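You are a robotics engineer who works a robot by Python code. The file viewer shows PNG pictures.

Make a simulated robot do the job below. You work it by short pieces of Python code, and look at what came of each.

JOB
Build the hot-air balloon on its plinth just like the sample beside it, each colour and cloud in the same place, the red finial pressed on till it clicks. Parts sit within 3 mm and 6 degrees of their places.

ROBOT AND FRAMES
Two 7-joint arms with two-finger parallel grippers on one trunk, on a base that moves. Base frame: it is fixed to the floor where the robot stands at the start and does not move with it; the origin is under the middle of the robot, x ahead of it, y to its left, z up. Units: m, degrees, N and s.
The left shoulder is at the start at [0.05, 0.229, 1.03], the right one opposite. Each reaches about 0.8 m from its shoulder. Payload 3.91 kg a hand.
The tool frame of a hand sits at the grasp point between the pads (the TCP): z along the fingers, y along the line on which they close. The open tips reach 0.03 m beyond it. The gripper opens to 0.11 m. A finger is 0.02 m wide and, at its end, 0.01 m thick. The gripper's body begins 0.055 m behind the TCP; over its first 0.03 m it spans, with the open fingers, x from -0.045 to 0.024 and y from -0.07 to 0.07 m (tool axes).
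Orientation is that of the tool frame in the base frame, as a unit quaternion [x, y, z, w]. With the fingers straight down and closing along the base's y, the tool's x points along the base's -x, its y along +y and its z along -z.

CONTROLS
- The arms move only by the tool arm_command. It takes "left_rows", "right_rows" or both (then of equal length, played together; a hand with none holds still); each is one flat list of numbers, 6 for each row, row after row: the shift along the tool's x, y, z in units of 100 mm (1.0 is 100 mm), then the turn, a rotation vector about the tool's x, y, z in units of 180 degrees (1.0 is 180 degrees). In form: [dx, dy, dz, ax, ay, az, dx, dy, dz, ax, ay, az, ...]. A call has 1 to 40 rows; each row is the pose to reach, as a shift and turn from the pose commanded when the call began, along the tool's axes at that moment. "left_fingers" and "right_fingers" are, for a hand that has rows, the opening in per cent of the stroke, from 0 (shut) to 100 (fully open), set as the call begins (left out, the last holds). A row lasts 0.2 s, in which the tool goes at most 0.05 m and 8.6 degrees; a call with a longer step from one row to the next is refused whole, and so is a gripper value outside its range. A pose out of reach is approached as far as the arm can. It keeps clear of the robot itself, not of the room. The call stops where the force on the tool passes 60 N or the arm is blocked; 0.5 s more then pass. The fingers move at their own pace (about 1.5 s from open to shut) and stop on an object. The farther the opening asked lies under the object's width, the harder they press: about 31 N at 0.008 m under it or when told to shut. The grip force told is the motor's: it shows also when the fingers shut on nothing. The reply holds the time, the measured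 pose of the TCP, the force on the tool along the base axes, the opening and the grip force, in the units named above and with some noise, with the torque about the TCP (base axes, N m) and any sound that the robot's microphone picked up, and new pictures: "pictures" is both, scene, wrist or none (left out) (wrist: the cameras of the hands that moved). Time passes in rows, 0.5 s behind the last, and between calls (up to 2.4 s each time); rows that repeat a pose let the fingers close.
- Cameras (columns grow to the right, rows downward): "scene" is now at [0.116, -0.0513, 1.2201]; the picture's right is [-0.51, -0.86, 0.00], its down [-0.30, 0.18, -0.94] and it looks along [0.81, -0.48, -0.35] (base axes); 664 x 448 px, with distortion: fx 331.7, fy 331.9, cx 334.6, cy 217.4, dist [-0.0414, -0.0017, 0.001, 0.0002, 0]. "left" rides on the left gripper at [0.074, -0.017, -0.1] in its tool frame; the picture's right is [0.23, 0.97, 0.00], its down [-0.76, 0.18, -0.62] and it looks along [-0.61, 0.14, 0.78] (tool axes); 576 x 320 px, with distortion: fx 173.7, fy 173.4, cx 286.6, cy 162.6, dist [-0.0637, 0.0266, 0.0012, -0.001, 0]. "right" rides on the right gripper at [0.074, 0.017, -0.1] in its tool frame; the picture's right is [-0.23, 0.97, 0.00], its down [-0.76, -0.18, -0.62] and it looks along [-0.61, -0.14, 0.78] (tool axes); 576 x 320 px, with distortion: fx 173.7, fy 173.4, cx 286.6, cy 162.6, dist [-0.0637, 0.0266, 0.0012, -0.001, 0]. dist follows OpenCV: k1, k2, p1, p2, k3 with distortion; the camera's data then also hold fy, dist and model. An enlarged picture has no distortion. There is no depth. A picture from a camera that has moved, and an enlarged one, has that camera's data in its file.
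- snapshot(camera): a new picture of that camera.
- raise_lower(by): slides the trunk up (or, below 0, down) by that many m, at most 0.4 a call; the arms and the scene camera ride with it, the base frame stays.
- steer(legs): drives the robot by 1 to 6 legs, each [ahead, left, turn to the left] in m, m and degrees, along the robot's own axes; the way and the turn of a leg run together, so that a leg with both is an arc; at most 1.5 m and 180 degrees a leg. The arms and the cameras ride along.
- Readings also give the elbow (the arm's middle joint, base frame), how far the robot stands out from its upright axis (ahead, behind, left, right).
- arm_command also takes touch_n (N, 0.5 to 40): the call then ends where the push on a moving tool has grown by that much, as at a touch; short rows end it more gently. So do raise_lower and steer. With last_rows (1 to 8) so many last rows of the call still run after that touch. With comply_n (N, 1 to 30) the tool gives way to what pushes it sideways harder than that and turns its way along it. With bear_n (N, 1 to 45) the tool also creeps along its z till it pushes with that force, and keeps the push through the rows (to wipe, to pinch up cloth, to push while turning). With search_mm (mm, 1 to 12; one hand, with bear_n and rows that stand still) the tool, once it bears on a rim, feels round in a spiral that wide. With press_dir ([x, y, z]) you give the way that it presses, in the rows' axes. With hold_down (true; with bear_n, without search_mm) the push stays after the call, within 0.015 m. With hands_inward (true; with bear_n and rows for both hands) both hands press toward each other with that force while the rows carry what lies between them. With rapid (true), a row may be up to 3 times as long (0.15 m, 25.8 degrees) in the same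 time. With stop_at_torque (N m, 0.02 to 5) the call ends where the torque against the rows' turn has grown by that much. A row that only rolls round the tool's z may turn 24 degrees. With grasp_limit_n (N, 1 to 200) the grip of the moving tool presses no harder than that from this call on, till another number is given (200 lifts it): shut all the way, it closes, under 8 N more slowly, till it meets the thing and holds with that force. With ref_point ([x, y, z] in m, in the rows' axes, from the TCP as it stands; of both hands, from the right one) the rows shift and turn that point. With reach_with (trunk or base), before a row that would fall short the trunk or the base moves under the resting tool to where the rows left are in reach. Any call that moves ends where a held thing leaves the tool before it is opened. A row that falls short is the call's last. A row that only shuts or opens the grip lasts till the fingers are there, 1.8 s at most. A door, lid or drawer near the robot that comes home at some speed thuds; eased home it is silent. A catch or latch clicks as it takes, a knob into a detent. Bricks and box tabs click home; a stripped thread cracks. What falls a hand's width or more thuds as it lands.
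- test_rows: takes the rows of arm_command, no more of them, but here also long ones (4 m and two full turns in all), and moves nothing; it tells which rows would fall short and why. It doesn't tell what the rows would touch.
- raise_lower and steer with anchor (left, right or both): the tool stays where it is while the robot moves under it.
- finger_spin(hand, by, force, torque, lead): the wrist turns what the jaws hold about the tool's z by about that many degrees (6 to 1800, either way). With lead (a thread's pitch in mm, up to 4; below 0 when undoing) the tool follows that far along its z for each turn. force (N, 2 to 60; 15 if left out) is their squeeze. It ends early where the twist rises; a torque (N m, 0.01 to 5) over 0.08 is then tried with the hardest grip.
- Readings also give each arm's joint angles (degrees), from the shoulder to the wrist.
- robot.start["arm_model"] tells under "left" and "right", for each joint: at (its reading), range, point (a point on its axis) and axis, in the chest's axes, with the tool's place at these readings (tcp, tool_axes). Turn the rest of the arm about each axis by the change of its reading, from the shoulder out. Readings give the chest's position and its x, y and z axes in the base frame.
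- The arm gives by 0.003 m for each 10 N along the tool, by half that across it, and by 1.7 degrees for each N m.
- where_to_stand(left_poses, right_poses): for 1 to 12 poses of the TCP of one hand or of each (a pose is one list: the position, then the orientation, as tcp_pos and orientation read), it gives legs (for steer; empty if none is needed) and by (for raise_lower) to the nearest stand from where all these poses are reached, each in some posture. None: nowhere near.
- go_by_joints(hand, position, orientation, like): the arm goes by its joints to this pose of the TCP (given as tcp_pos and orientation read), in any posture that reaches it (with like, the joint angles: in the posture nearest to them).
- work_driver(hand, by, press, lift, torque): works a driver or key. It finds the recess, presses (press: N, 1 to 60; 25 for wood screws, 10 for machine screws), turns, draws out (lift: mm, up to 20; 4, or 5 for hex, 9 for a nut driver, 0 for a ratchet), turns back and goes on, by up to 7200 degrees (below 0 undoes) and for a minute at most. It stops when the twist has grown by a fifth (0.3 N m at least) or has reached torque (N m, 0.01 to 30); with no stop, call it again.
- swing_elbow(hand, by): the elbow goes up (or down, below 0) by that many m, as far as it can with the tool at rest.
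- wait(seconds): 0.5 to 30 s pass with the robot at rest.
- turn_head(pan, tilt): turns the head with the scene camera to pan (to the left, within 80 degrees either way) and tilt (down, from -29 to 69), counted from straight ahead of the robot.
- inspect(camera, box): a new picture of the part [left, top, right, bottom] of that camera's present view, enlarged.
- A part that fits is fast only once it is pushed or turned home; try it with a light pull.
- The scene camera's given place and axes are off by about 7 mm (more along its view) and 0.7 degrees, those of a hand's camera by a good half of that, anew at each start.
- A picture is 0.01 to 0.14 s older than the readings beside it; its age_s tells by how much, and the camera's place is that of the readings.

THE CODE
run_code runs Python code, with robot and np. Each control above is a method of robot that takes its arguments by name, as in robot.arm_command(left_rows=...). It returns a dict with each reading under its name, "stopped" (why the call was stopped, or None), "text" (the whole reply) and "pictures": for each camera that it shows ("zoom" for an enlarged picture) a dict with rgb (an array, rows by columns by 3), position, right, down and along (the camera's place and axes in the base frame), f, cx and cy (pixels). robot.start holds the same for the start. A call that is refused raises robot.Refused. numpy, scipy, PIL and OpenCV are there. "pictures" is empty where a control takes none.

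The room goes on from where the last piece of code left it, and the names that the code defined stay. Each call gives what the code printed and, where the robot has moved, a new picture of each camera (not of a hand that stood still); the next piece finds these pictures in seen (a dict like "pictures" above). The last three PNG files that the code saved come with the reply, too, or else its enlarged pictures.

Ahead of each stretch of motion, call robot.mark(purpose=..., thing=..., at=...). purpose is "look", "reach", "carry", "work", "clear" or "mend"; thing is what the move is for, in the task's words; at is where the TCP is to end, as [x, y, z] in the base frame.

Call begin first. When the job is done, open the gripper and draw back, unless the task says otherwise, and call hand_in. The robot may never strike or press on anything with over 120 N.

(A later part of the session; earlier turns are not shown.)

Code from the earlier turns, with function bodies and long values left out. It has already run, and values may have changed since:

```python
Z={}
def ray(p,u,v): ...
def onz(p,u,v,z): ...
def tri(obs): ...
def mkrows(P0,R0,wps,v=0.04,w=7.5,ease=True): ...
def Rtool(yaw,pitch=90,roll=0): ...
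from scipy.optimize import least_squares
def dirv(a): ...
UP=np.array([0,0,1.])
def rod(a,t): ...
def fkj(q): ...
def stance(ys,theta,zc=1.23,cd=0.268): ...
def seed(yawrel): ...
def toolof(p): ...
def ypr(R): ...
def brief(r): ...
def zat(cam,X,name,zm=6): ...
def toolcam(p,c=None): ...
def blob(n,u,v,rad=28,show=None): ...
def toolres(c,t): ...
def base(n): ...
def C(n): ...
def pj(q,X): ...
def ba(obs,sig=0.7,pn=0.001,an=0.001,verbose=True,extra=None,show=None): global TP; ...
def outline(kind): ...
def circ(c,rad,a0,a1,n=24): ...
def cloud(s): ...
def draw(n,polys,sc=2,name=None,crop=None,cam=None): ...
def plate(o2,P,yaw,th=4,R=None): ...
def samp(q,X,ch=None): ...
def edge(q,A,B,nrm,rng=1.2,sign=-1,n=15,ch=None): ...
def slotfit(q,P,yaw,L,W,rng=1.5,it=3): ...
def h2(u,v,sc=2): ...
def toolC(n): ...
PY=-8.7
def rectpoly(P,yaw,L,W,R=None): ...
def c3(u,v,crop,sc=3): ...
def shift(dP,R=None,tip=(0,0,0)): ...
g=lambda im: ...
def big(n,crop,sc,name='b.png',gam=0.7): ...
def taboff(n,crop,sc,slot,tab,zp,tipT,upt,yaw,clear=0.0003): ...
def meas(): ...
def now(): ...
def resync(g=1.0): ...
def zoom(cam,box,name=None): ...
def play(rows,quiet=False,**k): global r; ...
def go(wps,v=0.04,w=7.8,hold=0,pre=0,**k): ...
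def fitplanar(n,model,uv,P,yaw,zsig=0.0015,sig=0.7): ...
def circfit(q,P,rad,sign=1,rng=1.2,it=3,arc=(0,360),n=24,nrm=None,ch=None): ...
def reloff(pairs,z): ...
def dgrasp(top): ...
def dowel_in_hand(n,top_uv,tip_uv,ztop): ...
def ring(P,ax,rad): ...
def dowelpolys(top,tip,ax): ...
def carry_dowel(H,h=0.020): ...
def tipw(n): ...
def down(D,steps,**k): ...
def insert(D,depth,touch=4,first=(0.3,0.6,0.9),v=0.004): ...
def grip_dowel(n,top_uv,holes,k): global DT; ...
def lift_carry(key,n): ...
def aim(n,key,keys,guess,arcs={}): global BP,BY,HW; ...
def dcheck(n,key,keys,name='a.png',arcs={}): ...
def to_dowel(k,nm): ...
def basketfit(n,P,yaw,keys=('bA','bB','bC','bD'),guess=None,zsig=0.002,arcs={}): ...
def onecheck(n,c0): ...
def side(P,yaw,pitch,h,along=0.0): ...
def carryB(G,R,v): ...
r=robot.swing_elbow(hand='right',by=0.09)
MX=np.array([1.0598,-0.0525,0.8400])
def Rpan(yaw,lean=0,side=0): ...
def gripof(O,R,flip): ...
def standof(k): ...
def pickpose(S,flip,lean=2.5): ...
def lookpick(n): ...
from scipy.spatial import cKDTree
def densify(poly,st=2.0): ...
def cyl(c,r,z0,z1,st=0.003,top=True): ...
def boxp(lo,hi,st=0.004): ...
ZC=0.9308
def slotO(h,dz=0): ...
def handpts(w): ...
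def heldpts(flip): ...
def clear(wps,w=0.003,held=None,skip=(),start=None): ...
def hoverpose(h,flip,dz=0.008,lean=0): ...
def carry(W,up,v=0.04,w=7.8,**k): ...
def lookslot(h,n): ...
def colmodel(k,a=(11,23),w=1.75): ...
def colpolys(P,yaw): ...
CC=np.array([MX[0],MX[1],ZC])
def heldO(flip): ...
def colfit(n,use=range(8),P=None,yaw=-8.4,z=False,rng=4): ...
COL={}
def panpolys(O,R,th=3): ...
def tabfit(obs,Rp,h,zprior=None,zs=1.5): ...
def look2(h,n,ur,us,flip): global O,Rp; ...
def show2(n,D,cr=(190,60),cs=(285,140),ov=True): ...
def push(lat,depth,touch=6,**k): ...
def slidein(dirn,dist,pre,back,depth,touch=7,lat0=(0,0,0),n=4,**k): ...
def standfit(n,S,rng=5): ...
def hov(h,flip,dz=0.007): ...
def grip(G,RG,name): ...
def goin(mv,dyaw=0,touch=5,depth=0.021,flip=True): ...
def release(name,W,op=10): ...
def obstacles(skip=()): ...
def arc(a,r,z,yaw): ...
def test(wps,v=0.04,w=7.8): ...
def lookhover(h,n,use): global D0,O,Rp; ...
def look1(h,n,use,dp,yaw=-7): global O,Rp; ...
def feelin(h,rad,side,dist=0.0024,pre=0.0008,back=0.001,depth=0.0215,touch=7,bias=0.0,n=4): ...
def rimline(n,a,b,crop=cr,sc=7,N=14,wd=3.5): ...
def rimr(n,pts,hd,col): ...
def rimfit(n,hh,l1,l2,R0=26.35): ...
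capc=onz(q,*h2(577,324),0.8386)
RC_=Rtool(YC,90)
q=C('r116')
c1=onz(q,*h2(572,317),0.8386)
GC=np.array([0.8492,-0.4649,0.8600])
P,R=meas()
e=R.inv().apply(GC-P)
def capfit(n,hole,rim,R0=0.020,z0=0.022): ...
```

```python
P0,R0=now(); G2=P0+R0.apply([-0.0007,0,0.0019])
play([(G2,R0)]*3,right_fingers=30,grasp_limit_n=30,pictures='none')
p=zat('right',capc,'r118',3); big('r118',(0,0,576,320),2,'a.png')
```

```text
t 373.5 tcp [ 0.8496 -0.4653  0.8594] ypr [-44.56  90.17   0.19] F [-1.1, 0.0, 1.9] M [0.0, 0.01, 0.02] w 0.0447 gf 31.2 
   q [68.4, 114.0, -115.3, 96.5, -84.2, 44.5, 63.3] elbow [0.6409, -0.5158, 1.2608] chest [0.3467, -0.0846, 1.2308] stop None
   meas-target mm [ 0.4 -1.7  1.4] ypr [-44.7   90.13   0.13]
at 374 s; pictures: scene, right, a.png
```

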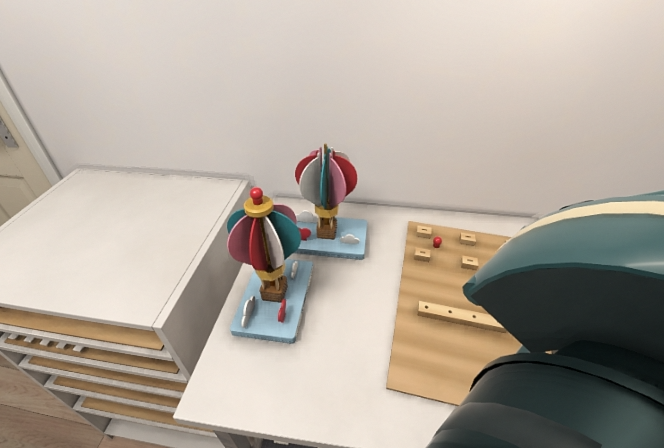

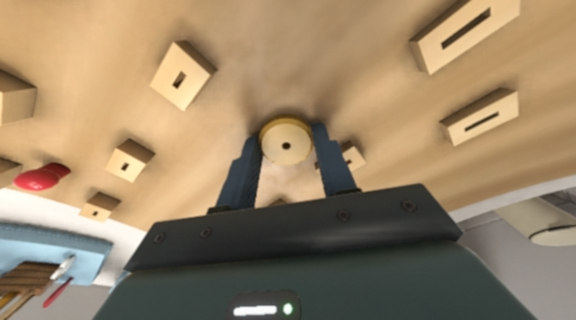

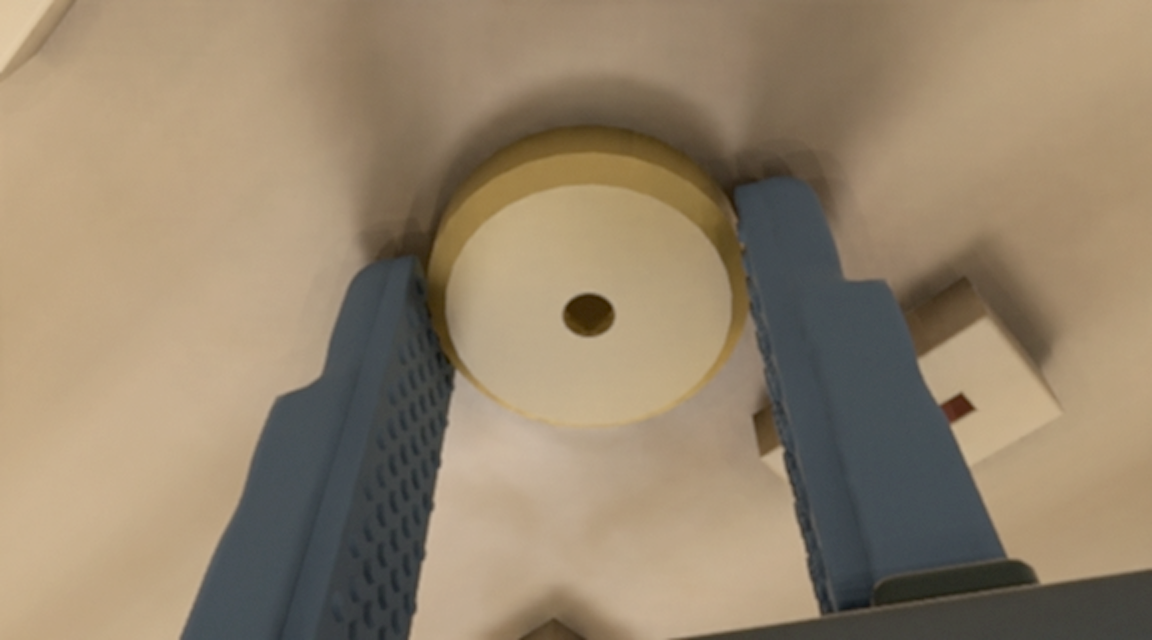

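```python
ct=capfit('r118',h2(589,314),[h2(446,302),h2(732,298),h2(589,184),h2(589,424)])
HC=np.array([MX[0]+0.0005,MX[1]+0.0006,1.0797+0.007+0.0119])-RC_.apply(ct)
P0,R0=now()
W2=[(P0+[0.002,0.004,0.035],RC_),(np.array([0.93,-0.33,1.03]),RC_),(np.array([1.03,-0.14,1.122]),RC_),(HC+[-0.007,-0.022,0.008],RC_),(HC+[-0.001,-0.004,0.003],RC_),(HC,RC_)]
cappts=np.r_[cyl((0,0),0.023,ct[2],ct[2]+0.012)]; clear(W2,w=0.045,held=cappts)
if test(W2+[(HC-[0,0,0.035],RC_)]):
    robot.mark(purpose='carry',thing='yellow cap',at=(HC-[0,0,0.031]).tolist())
    P0,R0=now(); rows=mkrows(P0,R0,W2[:4],0.04,7.8)[:-1]; rows+=mkrows(rows[-1][0],R0,W2[3:],0.008,7.8,False)
    play(rows,pictures='none')
    zat('right',MX+[0,0,0.20],'r119',2.5); zat('right',CC,'r120',6); zat('scene',MX+[0,0,0.235],'s119',6)
    big('r119',(0,0,576,320),2,'a.png'); big('r120',(0,0,576,320),2,'b.png'); big('s119',(182,112,482,336),4,'c.png')
```

```text
cap top in tool mm [-1.14  0.   21.44] [ 0.01  0.05  0.05  0.06 -0.09 -0.03]
clear mm: {'hand-slot261': (np.float64(26.7), 0.99), 'hand-mast': (np.float64(17.7), 0.96), 'hand-slot216': (np.float64(25.9), 0.99), 'hand-slot306': (np.float64(31.8), 0.9), 'hand-slot-8': (np.float64(28.8), 0.99), 'hand-slot36': (np.float64(26.3), 0.99), 'hand-slot171': (np.float64(28.3), 0.99), 'hand-slot81': (np.float64(27.2), 0.99), 'hand-slot126': (np.float64(33.3), 0.99), 'held-slot261': (np.float64(21.8), 0.99), 'held-mast': (np.float64(6.9), 0.99), 'held-slot216': (np.float64(21.9), 0.99), 'held-slot306': (np.float64(21.9), 0.99), 'held-slot-8': (np.float64(21.8), 0.99), 'held-slot171': (np.float64(21.9), 0.99), 'held-slot36': (np.float64(21.8), 0.99), 'held-slot126': (np.float64(21.9), 0.99), 'held-slot81': (np.float64(21.9), 0.99)}
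17 every row is in reach
t 378.0 tcp [ 1.0613 -0.0521  1.1208] ypr [-4.456e+01  9.011e+01  4.000e-02] F [-0.1, 0.5, -0.8] M [0.0, -0.04, -0.01] w 0.0447 gf 30.6 
   q [88.6, 47.3, -67.8, 54.2, -103.4, 106.5, 90.0] elbow [0.8445, -0.2439, 1.2318] chest [0.3472, -0.0858, 1.2277] stop None
   meas-target mm [-0.4  0.5  0.5] ypr [-4.472e+01  9.006e+01  4.000e-02]
at 378 s; pictures: scene, right, a.png, b.png, c.png
```

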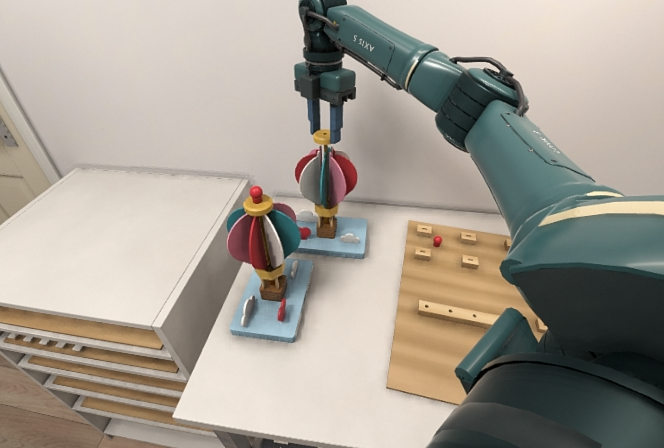

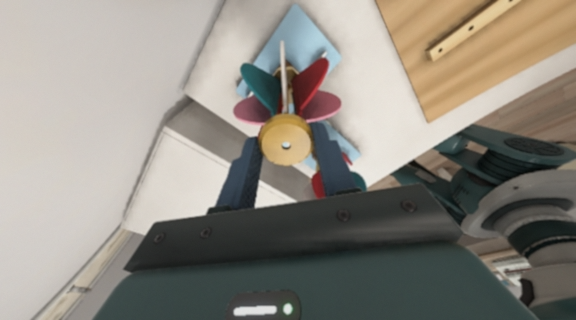

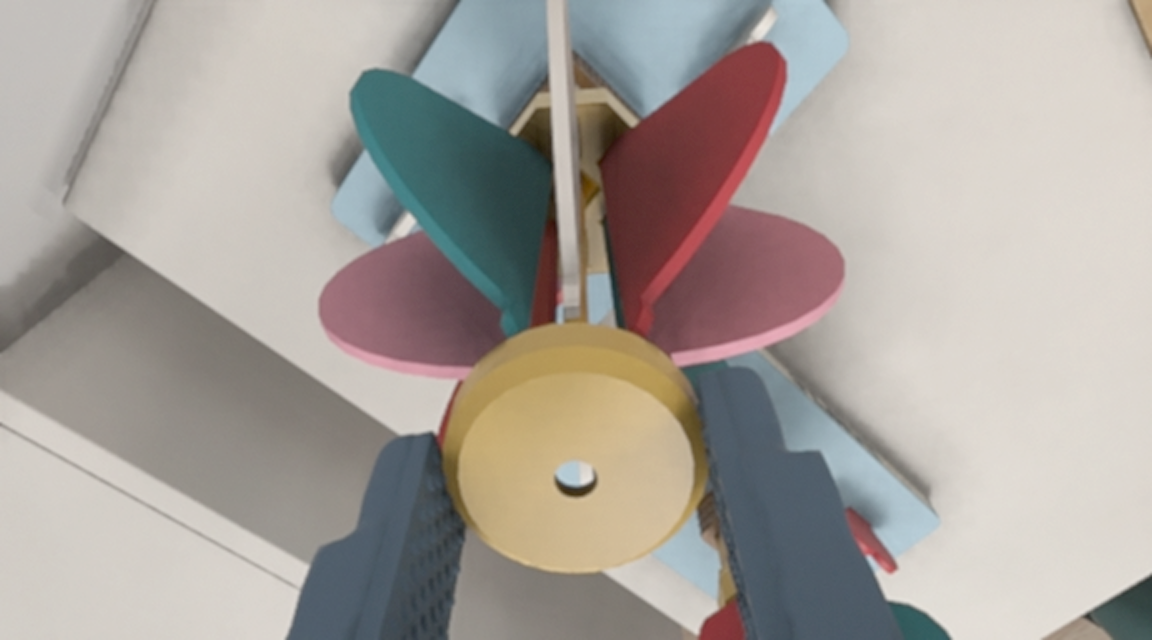

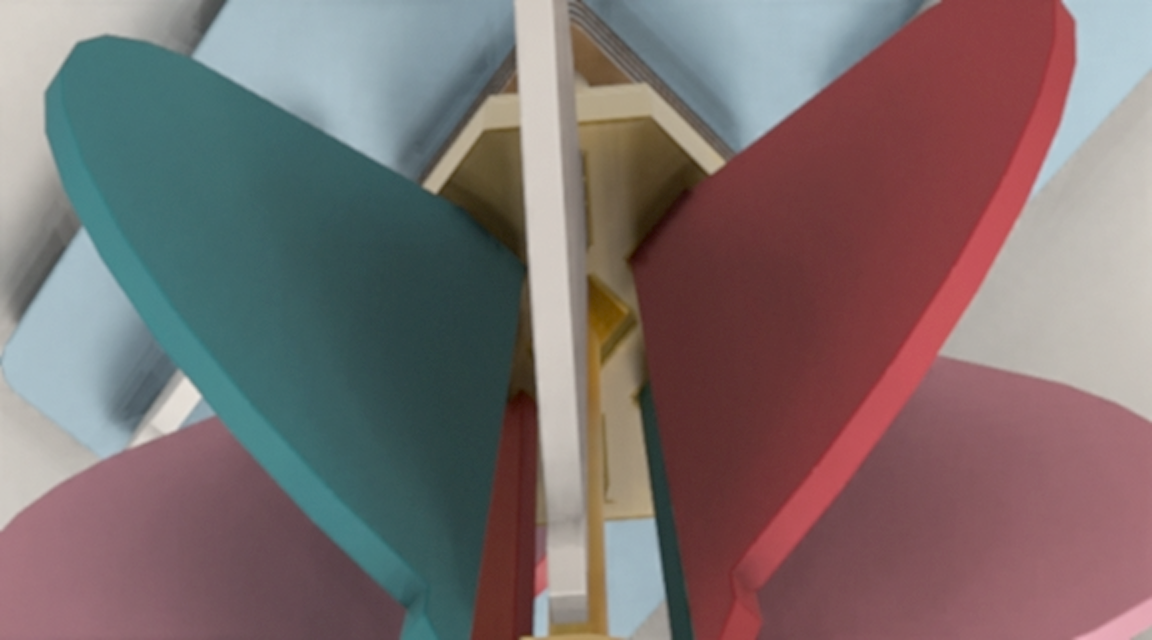

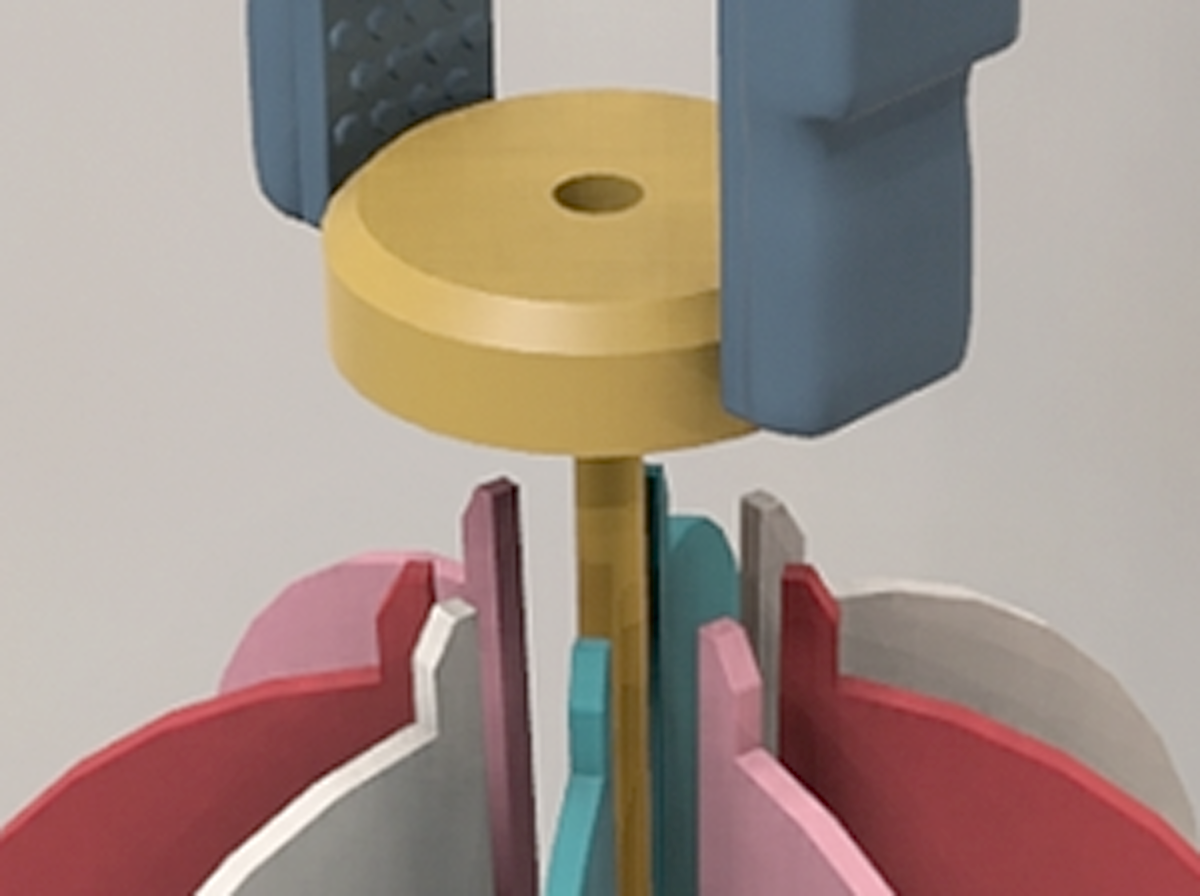

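```python
q=C('r120'); V=[onz(q,*h2(*u),ZC) for u in [(486,130),(651,117)]]
cen=np.mean([V[0]-0.0286*dirv(-31.2),V[1]-0.0286*dirv(-76.2)],0); print('collar centre by hand camera',cen, V[0]-0.0286*dirv(-31.2)-cen)
ct=capfit('r119',h2(575,478),[h2(458,468),h2(694,465),h2(575,372),h2(575,570)])
P,R=toolC('r120'); hole=P+R.apply(ct); print('hole',hole,'collar-hole',(cen-hole)[:2]*1000)
# mast line in the hand picture
o,d=ray(q,*h2(577.5,630)); nr=np.cross(d,UP); nr/=np.linalg.norm(nr); print('hand: mast plane normal',nr.round(2),'move along it',((o-hole)@nr*1000).round(2))
qs=C('s119'); crs=(182,112)
o,d=ray(qs,*c3(609.5,475,crs,4)); ns=np.cross(d,UP); ns/=np.linalg.norm(ns); o2,d2=ray(qs,*c3(598.5,193,crs,4)); Hs=o2+d2*np.linalg.norm(hole-o2); print('scene: normal',ns.round(2),'move',((o-Hs)@ns*1000).round(2))
```

```text
collar centre by hand camera [ 1.05962508 -0.0525057   0.9308    ] [-7.48241088e-05 -1.15807886e-04  0.00000000e+00]
cap top in tool mm [-1.010e+00 -1.000e-02  2.126e+01] [ 0.12  0.19  0.01  0.11 -0.14  0.02]
hole [ 1.06020223 -0.05173006  1.09904662] collar-hole [-0.57714931 -0.77563679]
hand: mast plane normal [ 0.85  0.53 -0.  ] move along it -0.03
scene: normal [ 0.02 -1.    0.  ] move 0.42
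at 378 s; pictures: none, as the robot has not moved
```

```python
P0,R0=now(); lat=np.array([-0.0001,-0.0005,0]); rows=[(P0+lat*min(1,z/6)-[0,0,z*1e-3],R0) for z in (2,6,10,13,16,19,22,24.5,27,29,31,32.5,34)]
z0=meas()[0]; play(rows,touch_n=8,pictures='none'); print(((meas()[0]-z0)*1000).round(1))
zat('right',MX+[0,0,0.20],'r121',3); zat('scene',MX+[0,0,0.22],'s121',6)
big('r121',(0,0,576,320),2,'a.png'); big('s121',(182,112,482,336),4,'c.png')
```

```text
t 381.4 tcp [ 1.06   -0.0532  1.0923] ypr [-4.456e+01  9.011e+01  4.000e-02] F [0.8, -0.1, 2.5] M [-0.06, 0.0, 0.02] w 0.0447 gf 30.7 
   q [85.1, 48.5, -67.8, 56.0, -103.2, 103.3, 90.6] elbow [0.843, -0.2476, 1.2179] chest [0.3468, -0.0858, 1.2277] stop stopped in row 13 (right hand): the force on the tool changed by as much as was asked; the commanded pose now lies on the row's line, as far along as the tool got
   > stopped in row 13 (right hand): the force on the tool changed by as much as was asked; the commanded pose now lies on the row's line, as far along as the tool got
   meas-target mm [-0.7 -0.1  5.5] ypr [-44.68  90.05  -0.  ]
[ -0.6  -0.9 -28.8]
at 381 s; pictures: scene, right, a.png, c.png
```

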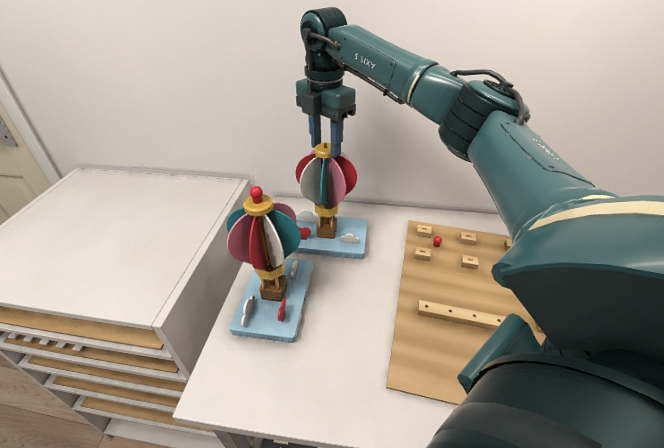

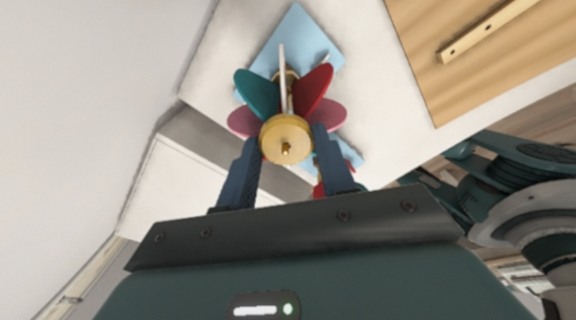

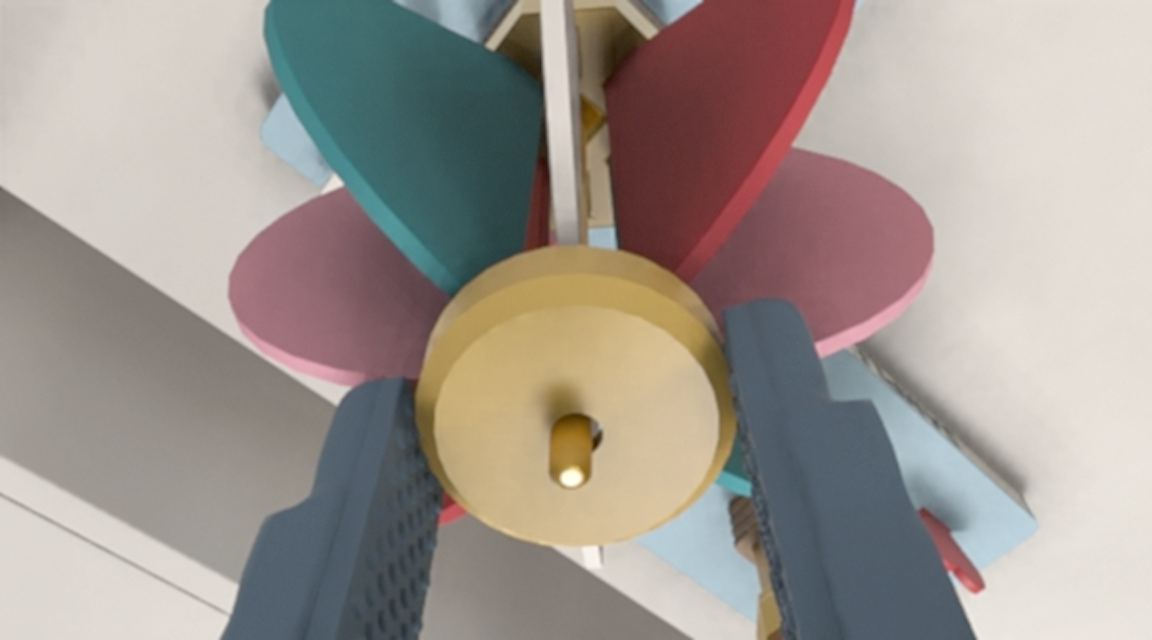

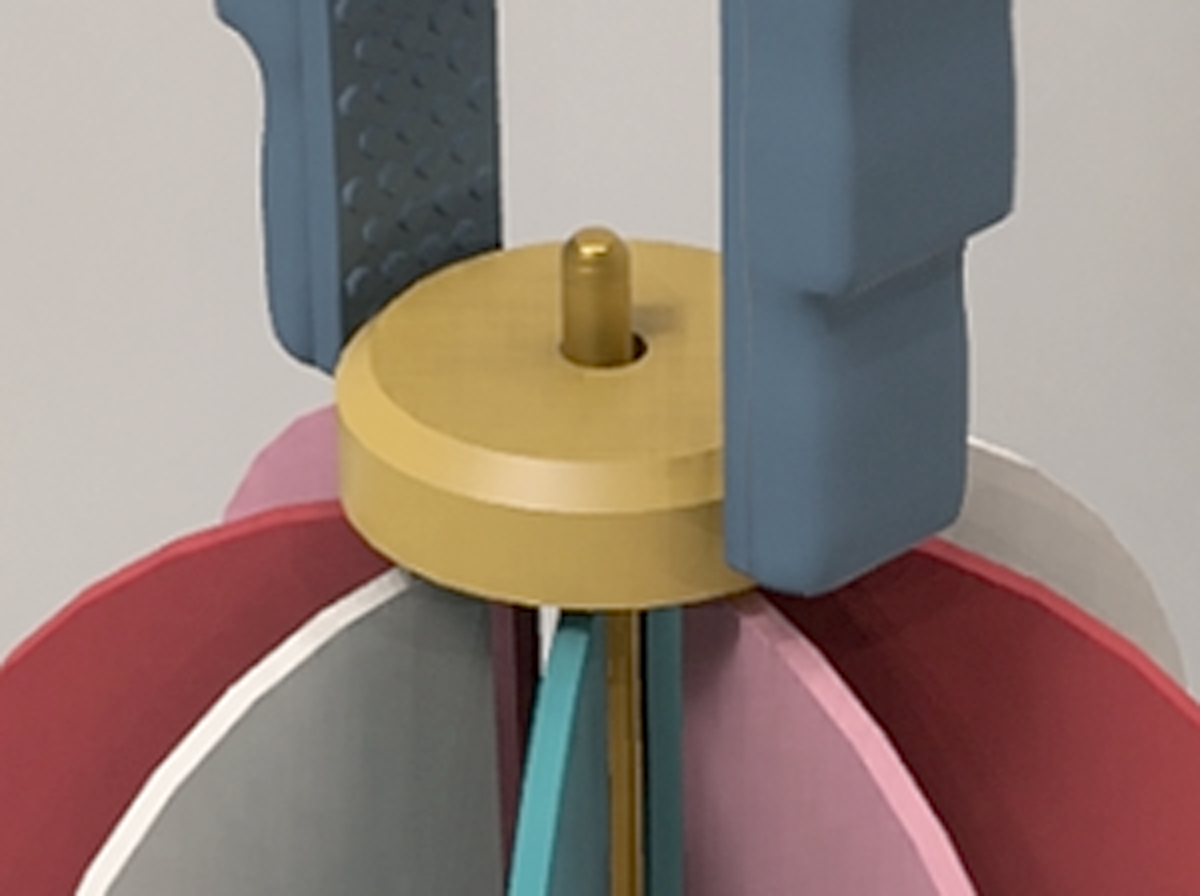

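```python
def zon(q,uv,xy):
    o,d=ray(q,*uv); t=((np.array(xy[:2])-o[:2])@d[:2])/(d[:2]@d[:2]); return (o+t*d)[2]
qs=C('s121'); xy=COL['s85'][0]
ztip=zon(qs,c3(596,261,crs,4),xy)+0.003; zh=zon(qs,c3(604,347,crs,4),xy); print('scene tip',ztip,'cap top',zh,(ztip-zh)*1000)
q=C('r121'); ct=capfit('r121',h2(577,435),[h2(436,422),h2(719,420),h2(577,305),h2(577,544)]); P,R=toolC('r121'); hole=P+R.apply(ct); print(hole)
print('hand tip',zon(q,h2(571,468),hole)+0.003, 'hole',zon(q,h2(577,435),hole))
zat('scene',MX+[0,0,0.13],'s122',3.5); zat('scene',np.array([0.880,0.053,0.97]),'s123',3)
q=C('s122')
def rng(c,r,z): return np.array([[c[0]+r*np.cos(t),c[1]+r*np.sin(t),z] for t in np.linspace(0,2*np.pi,49)])
pol=[(rng(xy,0.023,0.840+0.216),(255,0,0)),(rng(xy,0.020,0.840+0.228),(0,0,255))]+colpolys(xy,PY)[-1:]
for k in range(3,7): pol+=[(pp,(0,255,0)) for pp,_ in panpolys(np.array([*(xy+0.0113*dirv(PY+45*k))[:2],ZC-0.018]),Rpan(PY+45*k))[:1]]
draw('s122',pol,3,'a.png',crop=(170,40,500,420))
```

```text
scene tip 1.0798942703640668 cap top 1.0688678697433263 11.026400620740562
cap top in tool mm [-1.43  0.04 21.74] [ 0.05 -0.   -0.03  0.02  0.01  0.  ]
[ 1.05910095 -0.05209609  1.07006622]
hand tip 1.0812041433611395 hole 1.0700713751622677
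at 381 s; pictures: a.png
```

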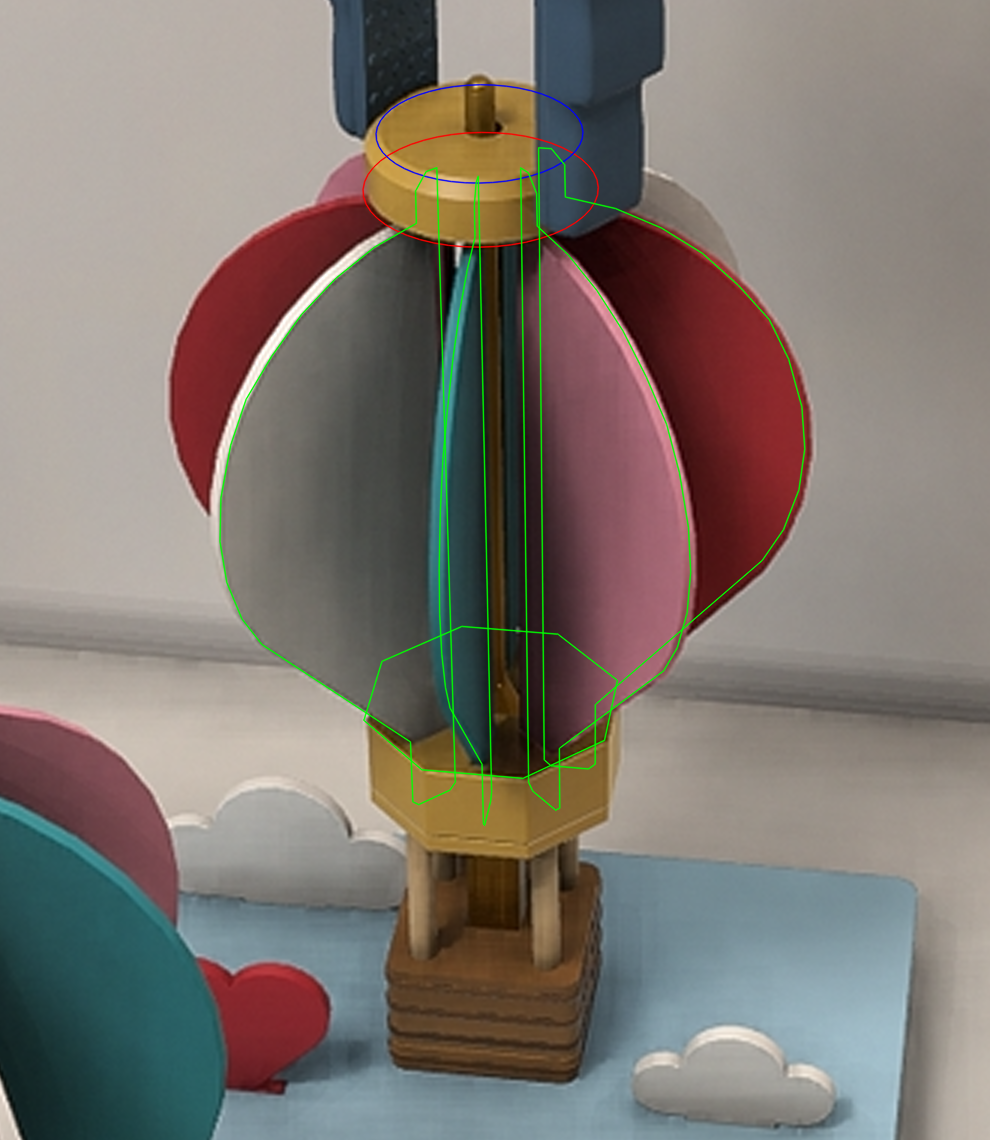

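```python
F,res=tri([(C('r81'),*h2(815,349)),(C('s89'),*h2(777,479))]); print(F,res, onz(C('r81'),*h2(815,349),0.8438))
YF=-15; RF=Rtool(YF,90); Fb=onz(C('r81'),*h2(815,349),0.8438); GF=np.array([Fb[0],Fb[1],0.8267+0.010+0.030])
P0,R0=now()
W=[(P0+[0,0,0.028],R0),(P0+[-0.003,-0.04,0.034],Rtool(-41,90)),(np.array([1.042,-0.17,1.09]),Rtool(-30,90)),(np.array([1.026,-0.295,0.95]),Rtool(-18,90)),(GF+[0,0,0.045],RF)]
_obs1=obstacles
def obstacles(skip=()):
    o=_obs1(skip); o['cap']=cKDTree(cyl(MX,0.023,1.057,1.069)); return o
clear(W[1:],w=0.034,start=W[0]); 
HF=np.array([MX[0],MX[1],1.0805+0.007+0.040])
W2=[(GF+[0,0.002,0.04],RF),(np.array([1.035,-0.25,1.03]),RF),(np.array([1.052,-0.12,1.13]),RF),(HF+[-0.002,-0.02,0.008],RF),(HF+[0,-0.004,0.003],RF),(HF,RF)]
clear(W2,w=0.02,held=cyl((0,0),0.010,0.013,0.040),start=(GF,RF)); test(W+[(GF,RF)]+W2+[(HF-[0,0,0.03],RF)])
```

```text
[ 1.02427492 -0.31502027  0.84347393] [0.8, 0.8] [ 1.02439455 -0.31406567  0.8438    ]
clear mm: {'hand-mast': (np.float64(12.6), 0.02), 'hand-slot-8': (np.float64(26.3), 0.0), 'hand-slot36': (np.float64(26.2), 0.0), 'hand-slot81': (np.float64(26.5), 0.0), 'hand-slot126': (np.float64(29.1), 0.0), 'hand-slot171': (np.float64(31.0), 0.0), 'hand-slot216': (np.float64(27.2), 0.0), 'hand-slot261': (np.float64(27.7), 0.13), 'hand-slot306': (np.float64(28.3), 0.02), 'hand-cap': (np.float64(20.4), 0.16)}
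clear mm: {'hand-cap': (np.float64(28.5), 0.98), 'hand-mast': (np.float64(19.2), 0.98), 'hand-slot261': (np.float64(32.7), 0.98), 'hand-slot216': (np.float64(32.7), 0.98), 'hand-slot306': (np.float64(32.8), 0.98), 'hand-slot-8': (np.float64(34.0), 0.98), 'hand-slot36': (np.float64(32.7), 0.98), 'hand-slot81': (np.float64(32.7), 0.98), 'hand-slot126': (np.float64(32.8), 0.98), 'hand-slot171': (np.float64(34.0), 0.98), 'held-cap': (np.float64(18.5), 0.98), 'held-slot261': (np.float64(23.1), 0.98), 'held-mast': (np.float64(7.8), 0.98), 'held-slot216': (np.float64(23.1), 0.98), 'held-slot306': (np.float64(23.1), 0.98), 'held-slot-8': (np.float64(23.1), 0.98), 'held-slot171': (np.float64(23.1), 0.98), 'held-slot36': (np.float64(23.1), 0.98), 'held-slot126': (np.float64(23.1), 0.98), 'held-slot81': (np.float64(23.1), 0.98)}
24 every row is in reach
at 381 s; pictures: scene
```

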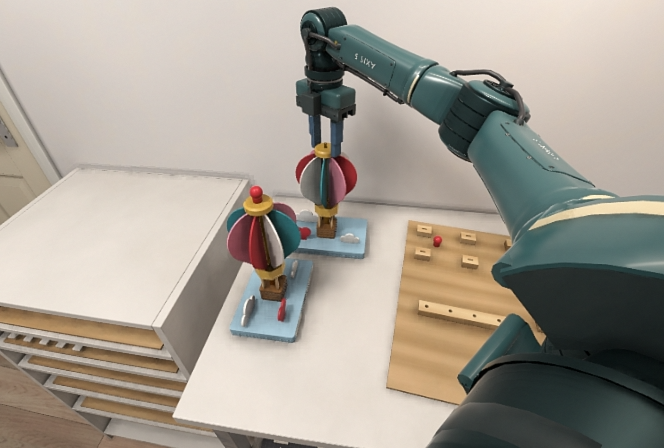

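```python
release('yellow cap',W,50)
zat('right',MX+[0,0,0.23],'r124',5)
robot.mark(purpose='reach',thing='red finial',at=GF.tolist())
go(W[1:],right_fingers=31,pictures='none')
zat('right',Fb,'r125',6); zat('scene',Fb+[0,0,0.015],'s125',6); zat('scene',MX+[0,0,0.22],'s126',6)
big('r125',(0,0,576,320),2,'a.png'); big('s125',(182,112,482,336),3,'b.png'); big('s126',(182,112,482,336),3,'c.png')
```

```text
t 382.9 tcp [ 1.06   -0.0531  1.1183] ypr [-4.456e+01  9.021e+01  9.000e-02] F [0.6, -0.1, -0.5] M [-0.03, -0.01, -0.02] w 0.0553 gf 0.0 
   q [88.4, 47.4, -67.7, 54.1, -103.5, 106.3, 89.9] elbow [0.8408, -0.2462, 1.2301] chest [0.3472, -0.0859, 1.2277] stop None
   meas-target mm [ 0.3 -0.2 -1.4] ypr [-4.477e+01  9.012e+01  2.000e-02]
t 385.5 tcp [ 1.0262 -0.3127  0.9107] ypr [-15.29  90.21   0.14] F [0.2, 0.0, -0.2] M [0.01, 0.04, 0.0] w 0.0346 gf 0.0 
   q [54.5, 83.9, -74.3, 72.5, -87.4, 70.4, 43.5] elbow [0.7678, -0.431, 1.2035] chest [0.3471, -0.0858, 1.2277] stop None
   meas-target mm [ 1.2  1.7 -0.8] ypr [-15.39  90.17   0.13]
at 386 s; pictures: scene, right, a.png, b.png, c.png
```

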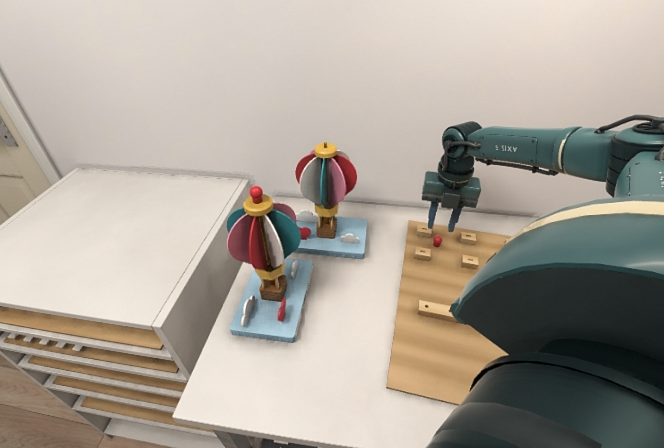

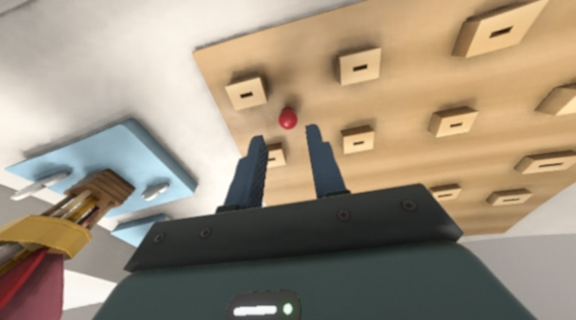

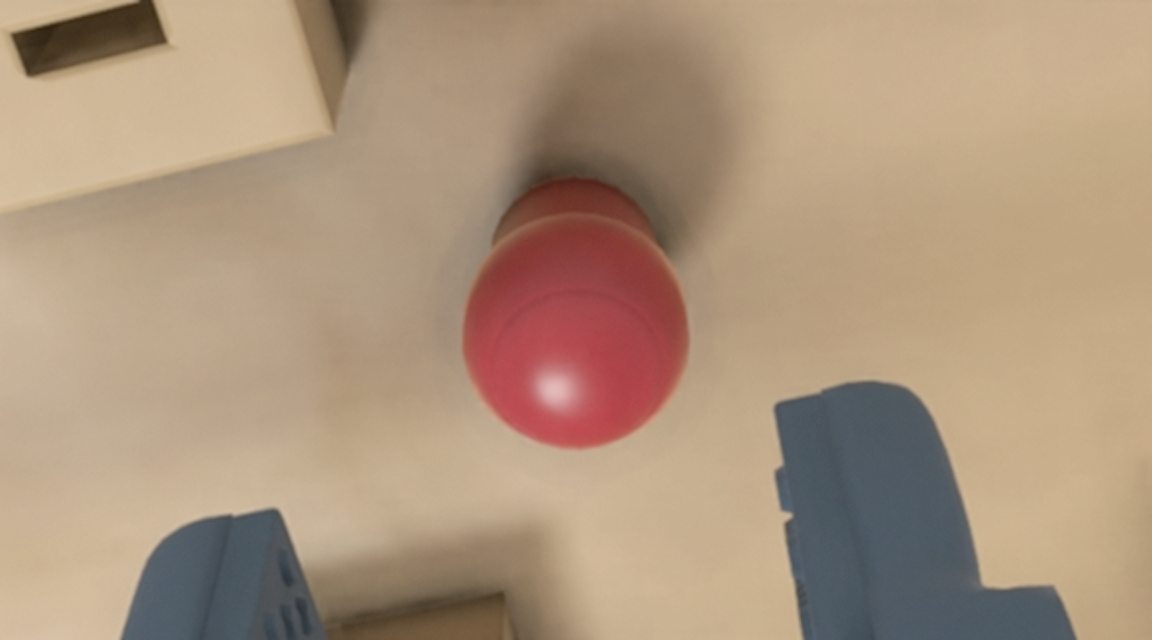

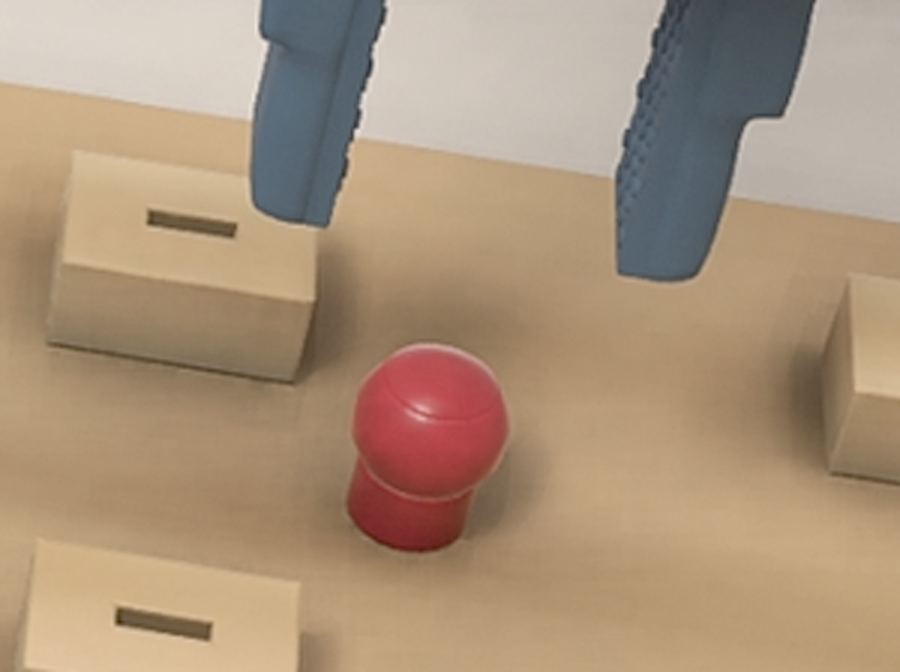

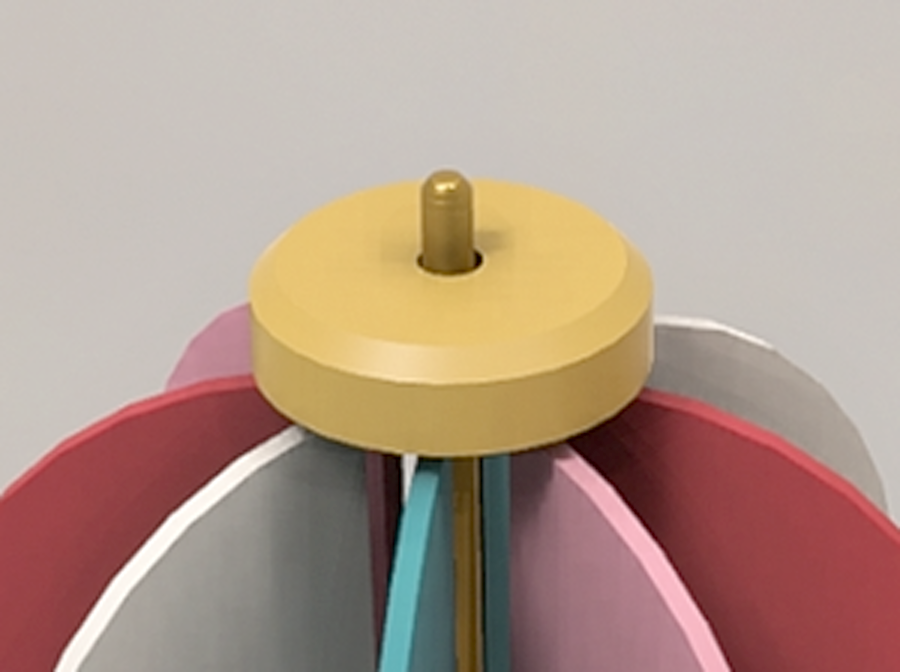

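```python
q=C('r125'); B=onz(q,*h2(576,333),0.8440); print(B, np.linalg.norm(B-q['position'])*56.2/q['f'])
b0=onz(q,*h2(575,178),0.8267); print('base centre',b0-0.008*(q['position']-b0)*[1,1,0]/np.linalg.norm((q['position']-b0)[:2]))
GF=np.array([B[0],B[1],0.8665])
if np.linalg.norm(B[:2]-Fb[:2])<0.004:
    robot.mark(purpose='reach',thing='red finial',at=GF.tolist())
    go([(GF+[0,0,0.022],RF),(GF,RF)],v=0.011,pictures='none')
    zat('right',B,'r127',6); zat('scene',B+[0,0,0.005],'s127',6)
    big('r127',(0,0,576,320),2,'a.png'); big('s127',(182,112,482,336),3,'b.png')
```

```text
[ 1.02454625 -0.3155842   0.844     ] 0.010194670222958443
base centre [ 1.02378788 -0.31553732  0.8267    ]
t 387.2 tcp [ 1.0238 -0.3164  0.8658] ypr [-14.82  90.1    0.13] F [-0.6, -1.4, 0.8] M [0.02, 0.0, 0.0] w 0.0346 gf 0.1 
   q [50.1, 80.4, -76.2, 67.9, -86.0, 64.1, 41.1] elbow [0.7728, -0.4192, 1.1863] chest [0.3471, -0.0858, 1.2277] stop None
   meas-target mm [-0.8 -0.7 -1.1] ypr [-14.86  90.1    0.12]
at 387 s; pictures: scene, right, a.png, b.png
```

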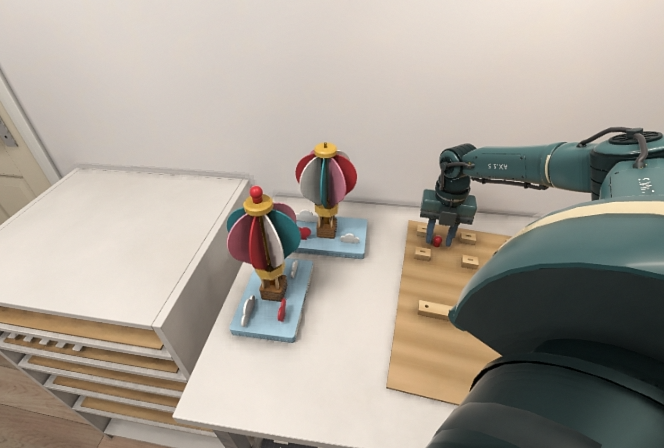

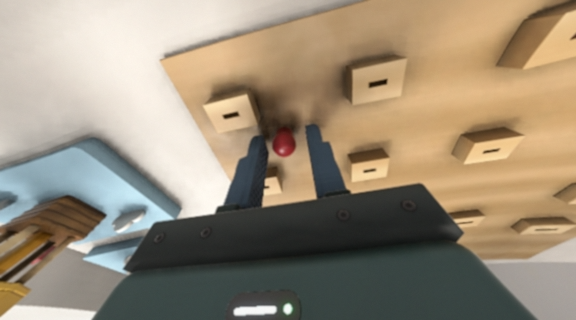

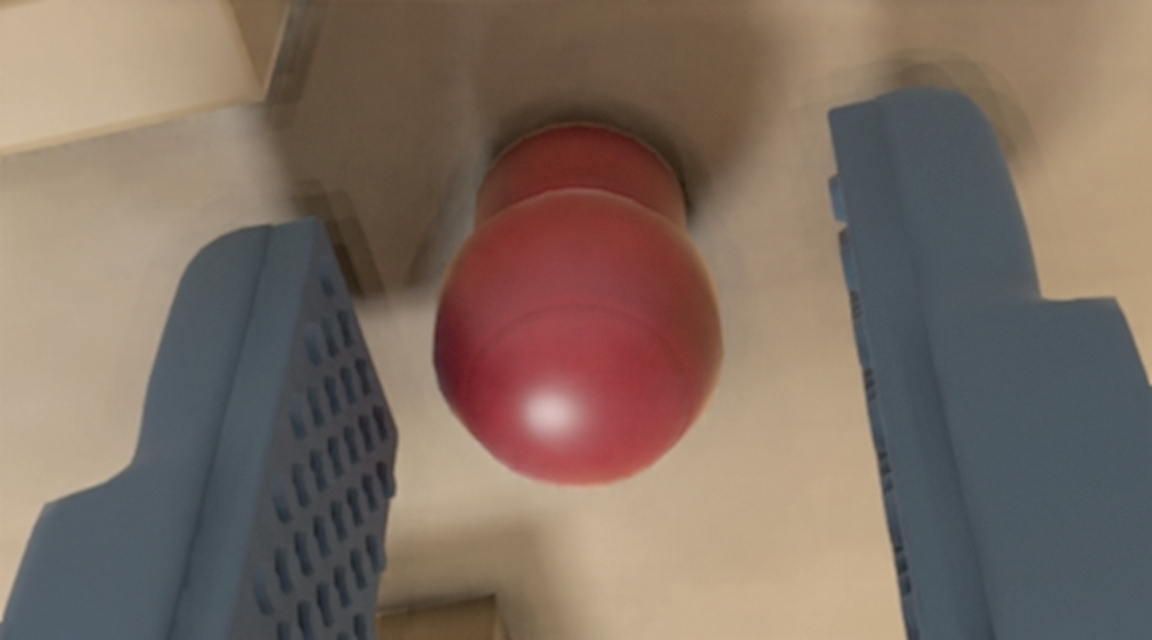

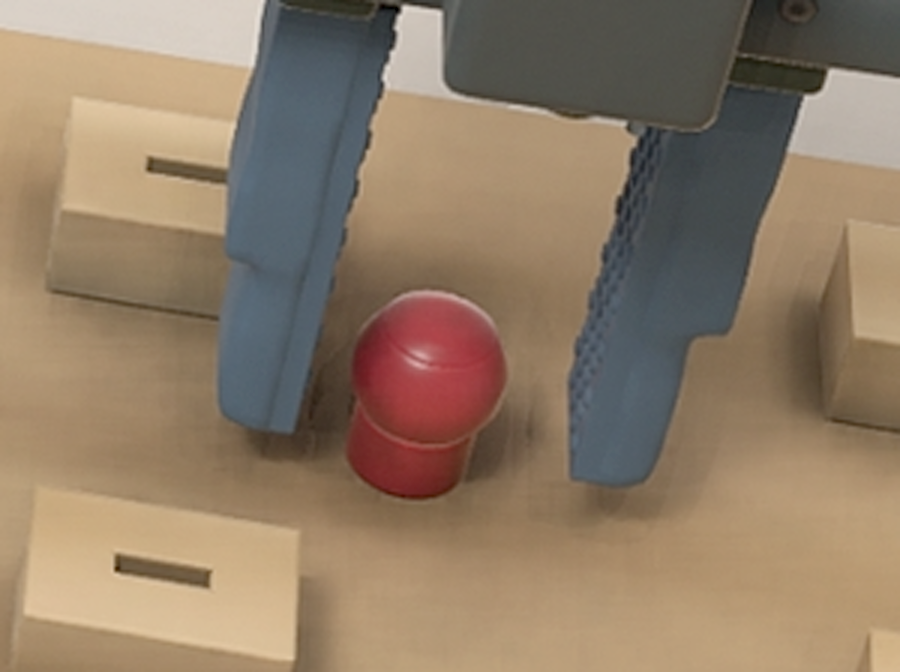

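```python
def ballfit(n,uv,rad,R0=0.0101):
    q=toolcam(Z[n]); o,d=ray(q,*uv); X=o+d*R0/np.sin(np.arctan(rad/q['f'])); print('ball in tool mm',(X*1000).round(2)); return X
bt=ballfit('r127',h2(577,340),144/2)
P0,R0=now(); G2=P0+R0.apply([np.clip(bt[0],-0.001,0.001)*0.5,bt[1]*0.9,0])
play([(G2,R0)]*2,right_fingers=0,grasp_limit_n=200,pictures='none')
zat('right',B,'r128',6); zat('scene',B+[0,0,0.005],'s128',6)
big('r128',(0,0,576,320),2,'a.png'); big('s128',(182,112,482,336),3,'b.png')
```

```text
ball in tool mm [-1.21 -1.91 23.6 ]
t 387.7 tcp [ 1.0237 -0.3137  0.867 ] ypr [-14.82  89.99   0.11] F [-0.4, 0.2, -0.2] M [0.01, 0.0, 0.0] w 0.0185 gf 31.1 
   q [50.3, 80.4, -76.1, 68.2, -86.2, 64.3, 41.5] elbow [0.7748, -0.4162, 1.1859] chest [0.3471, -0.0858, 1.2277] stop None
   meas-target mm [-0.5  0.   0.5] ypr [-14.9   90.04   0.11]
at 388 s; pictures: scene, right, a.png, b.png
```

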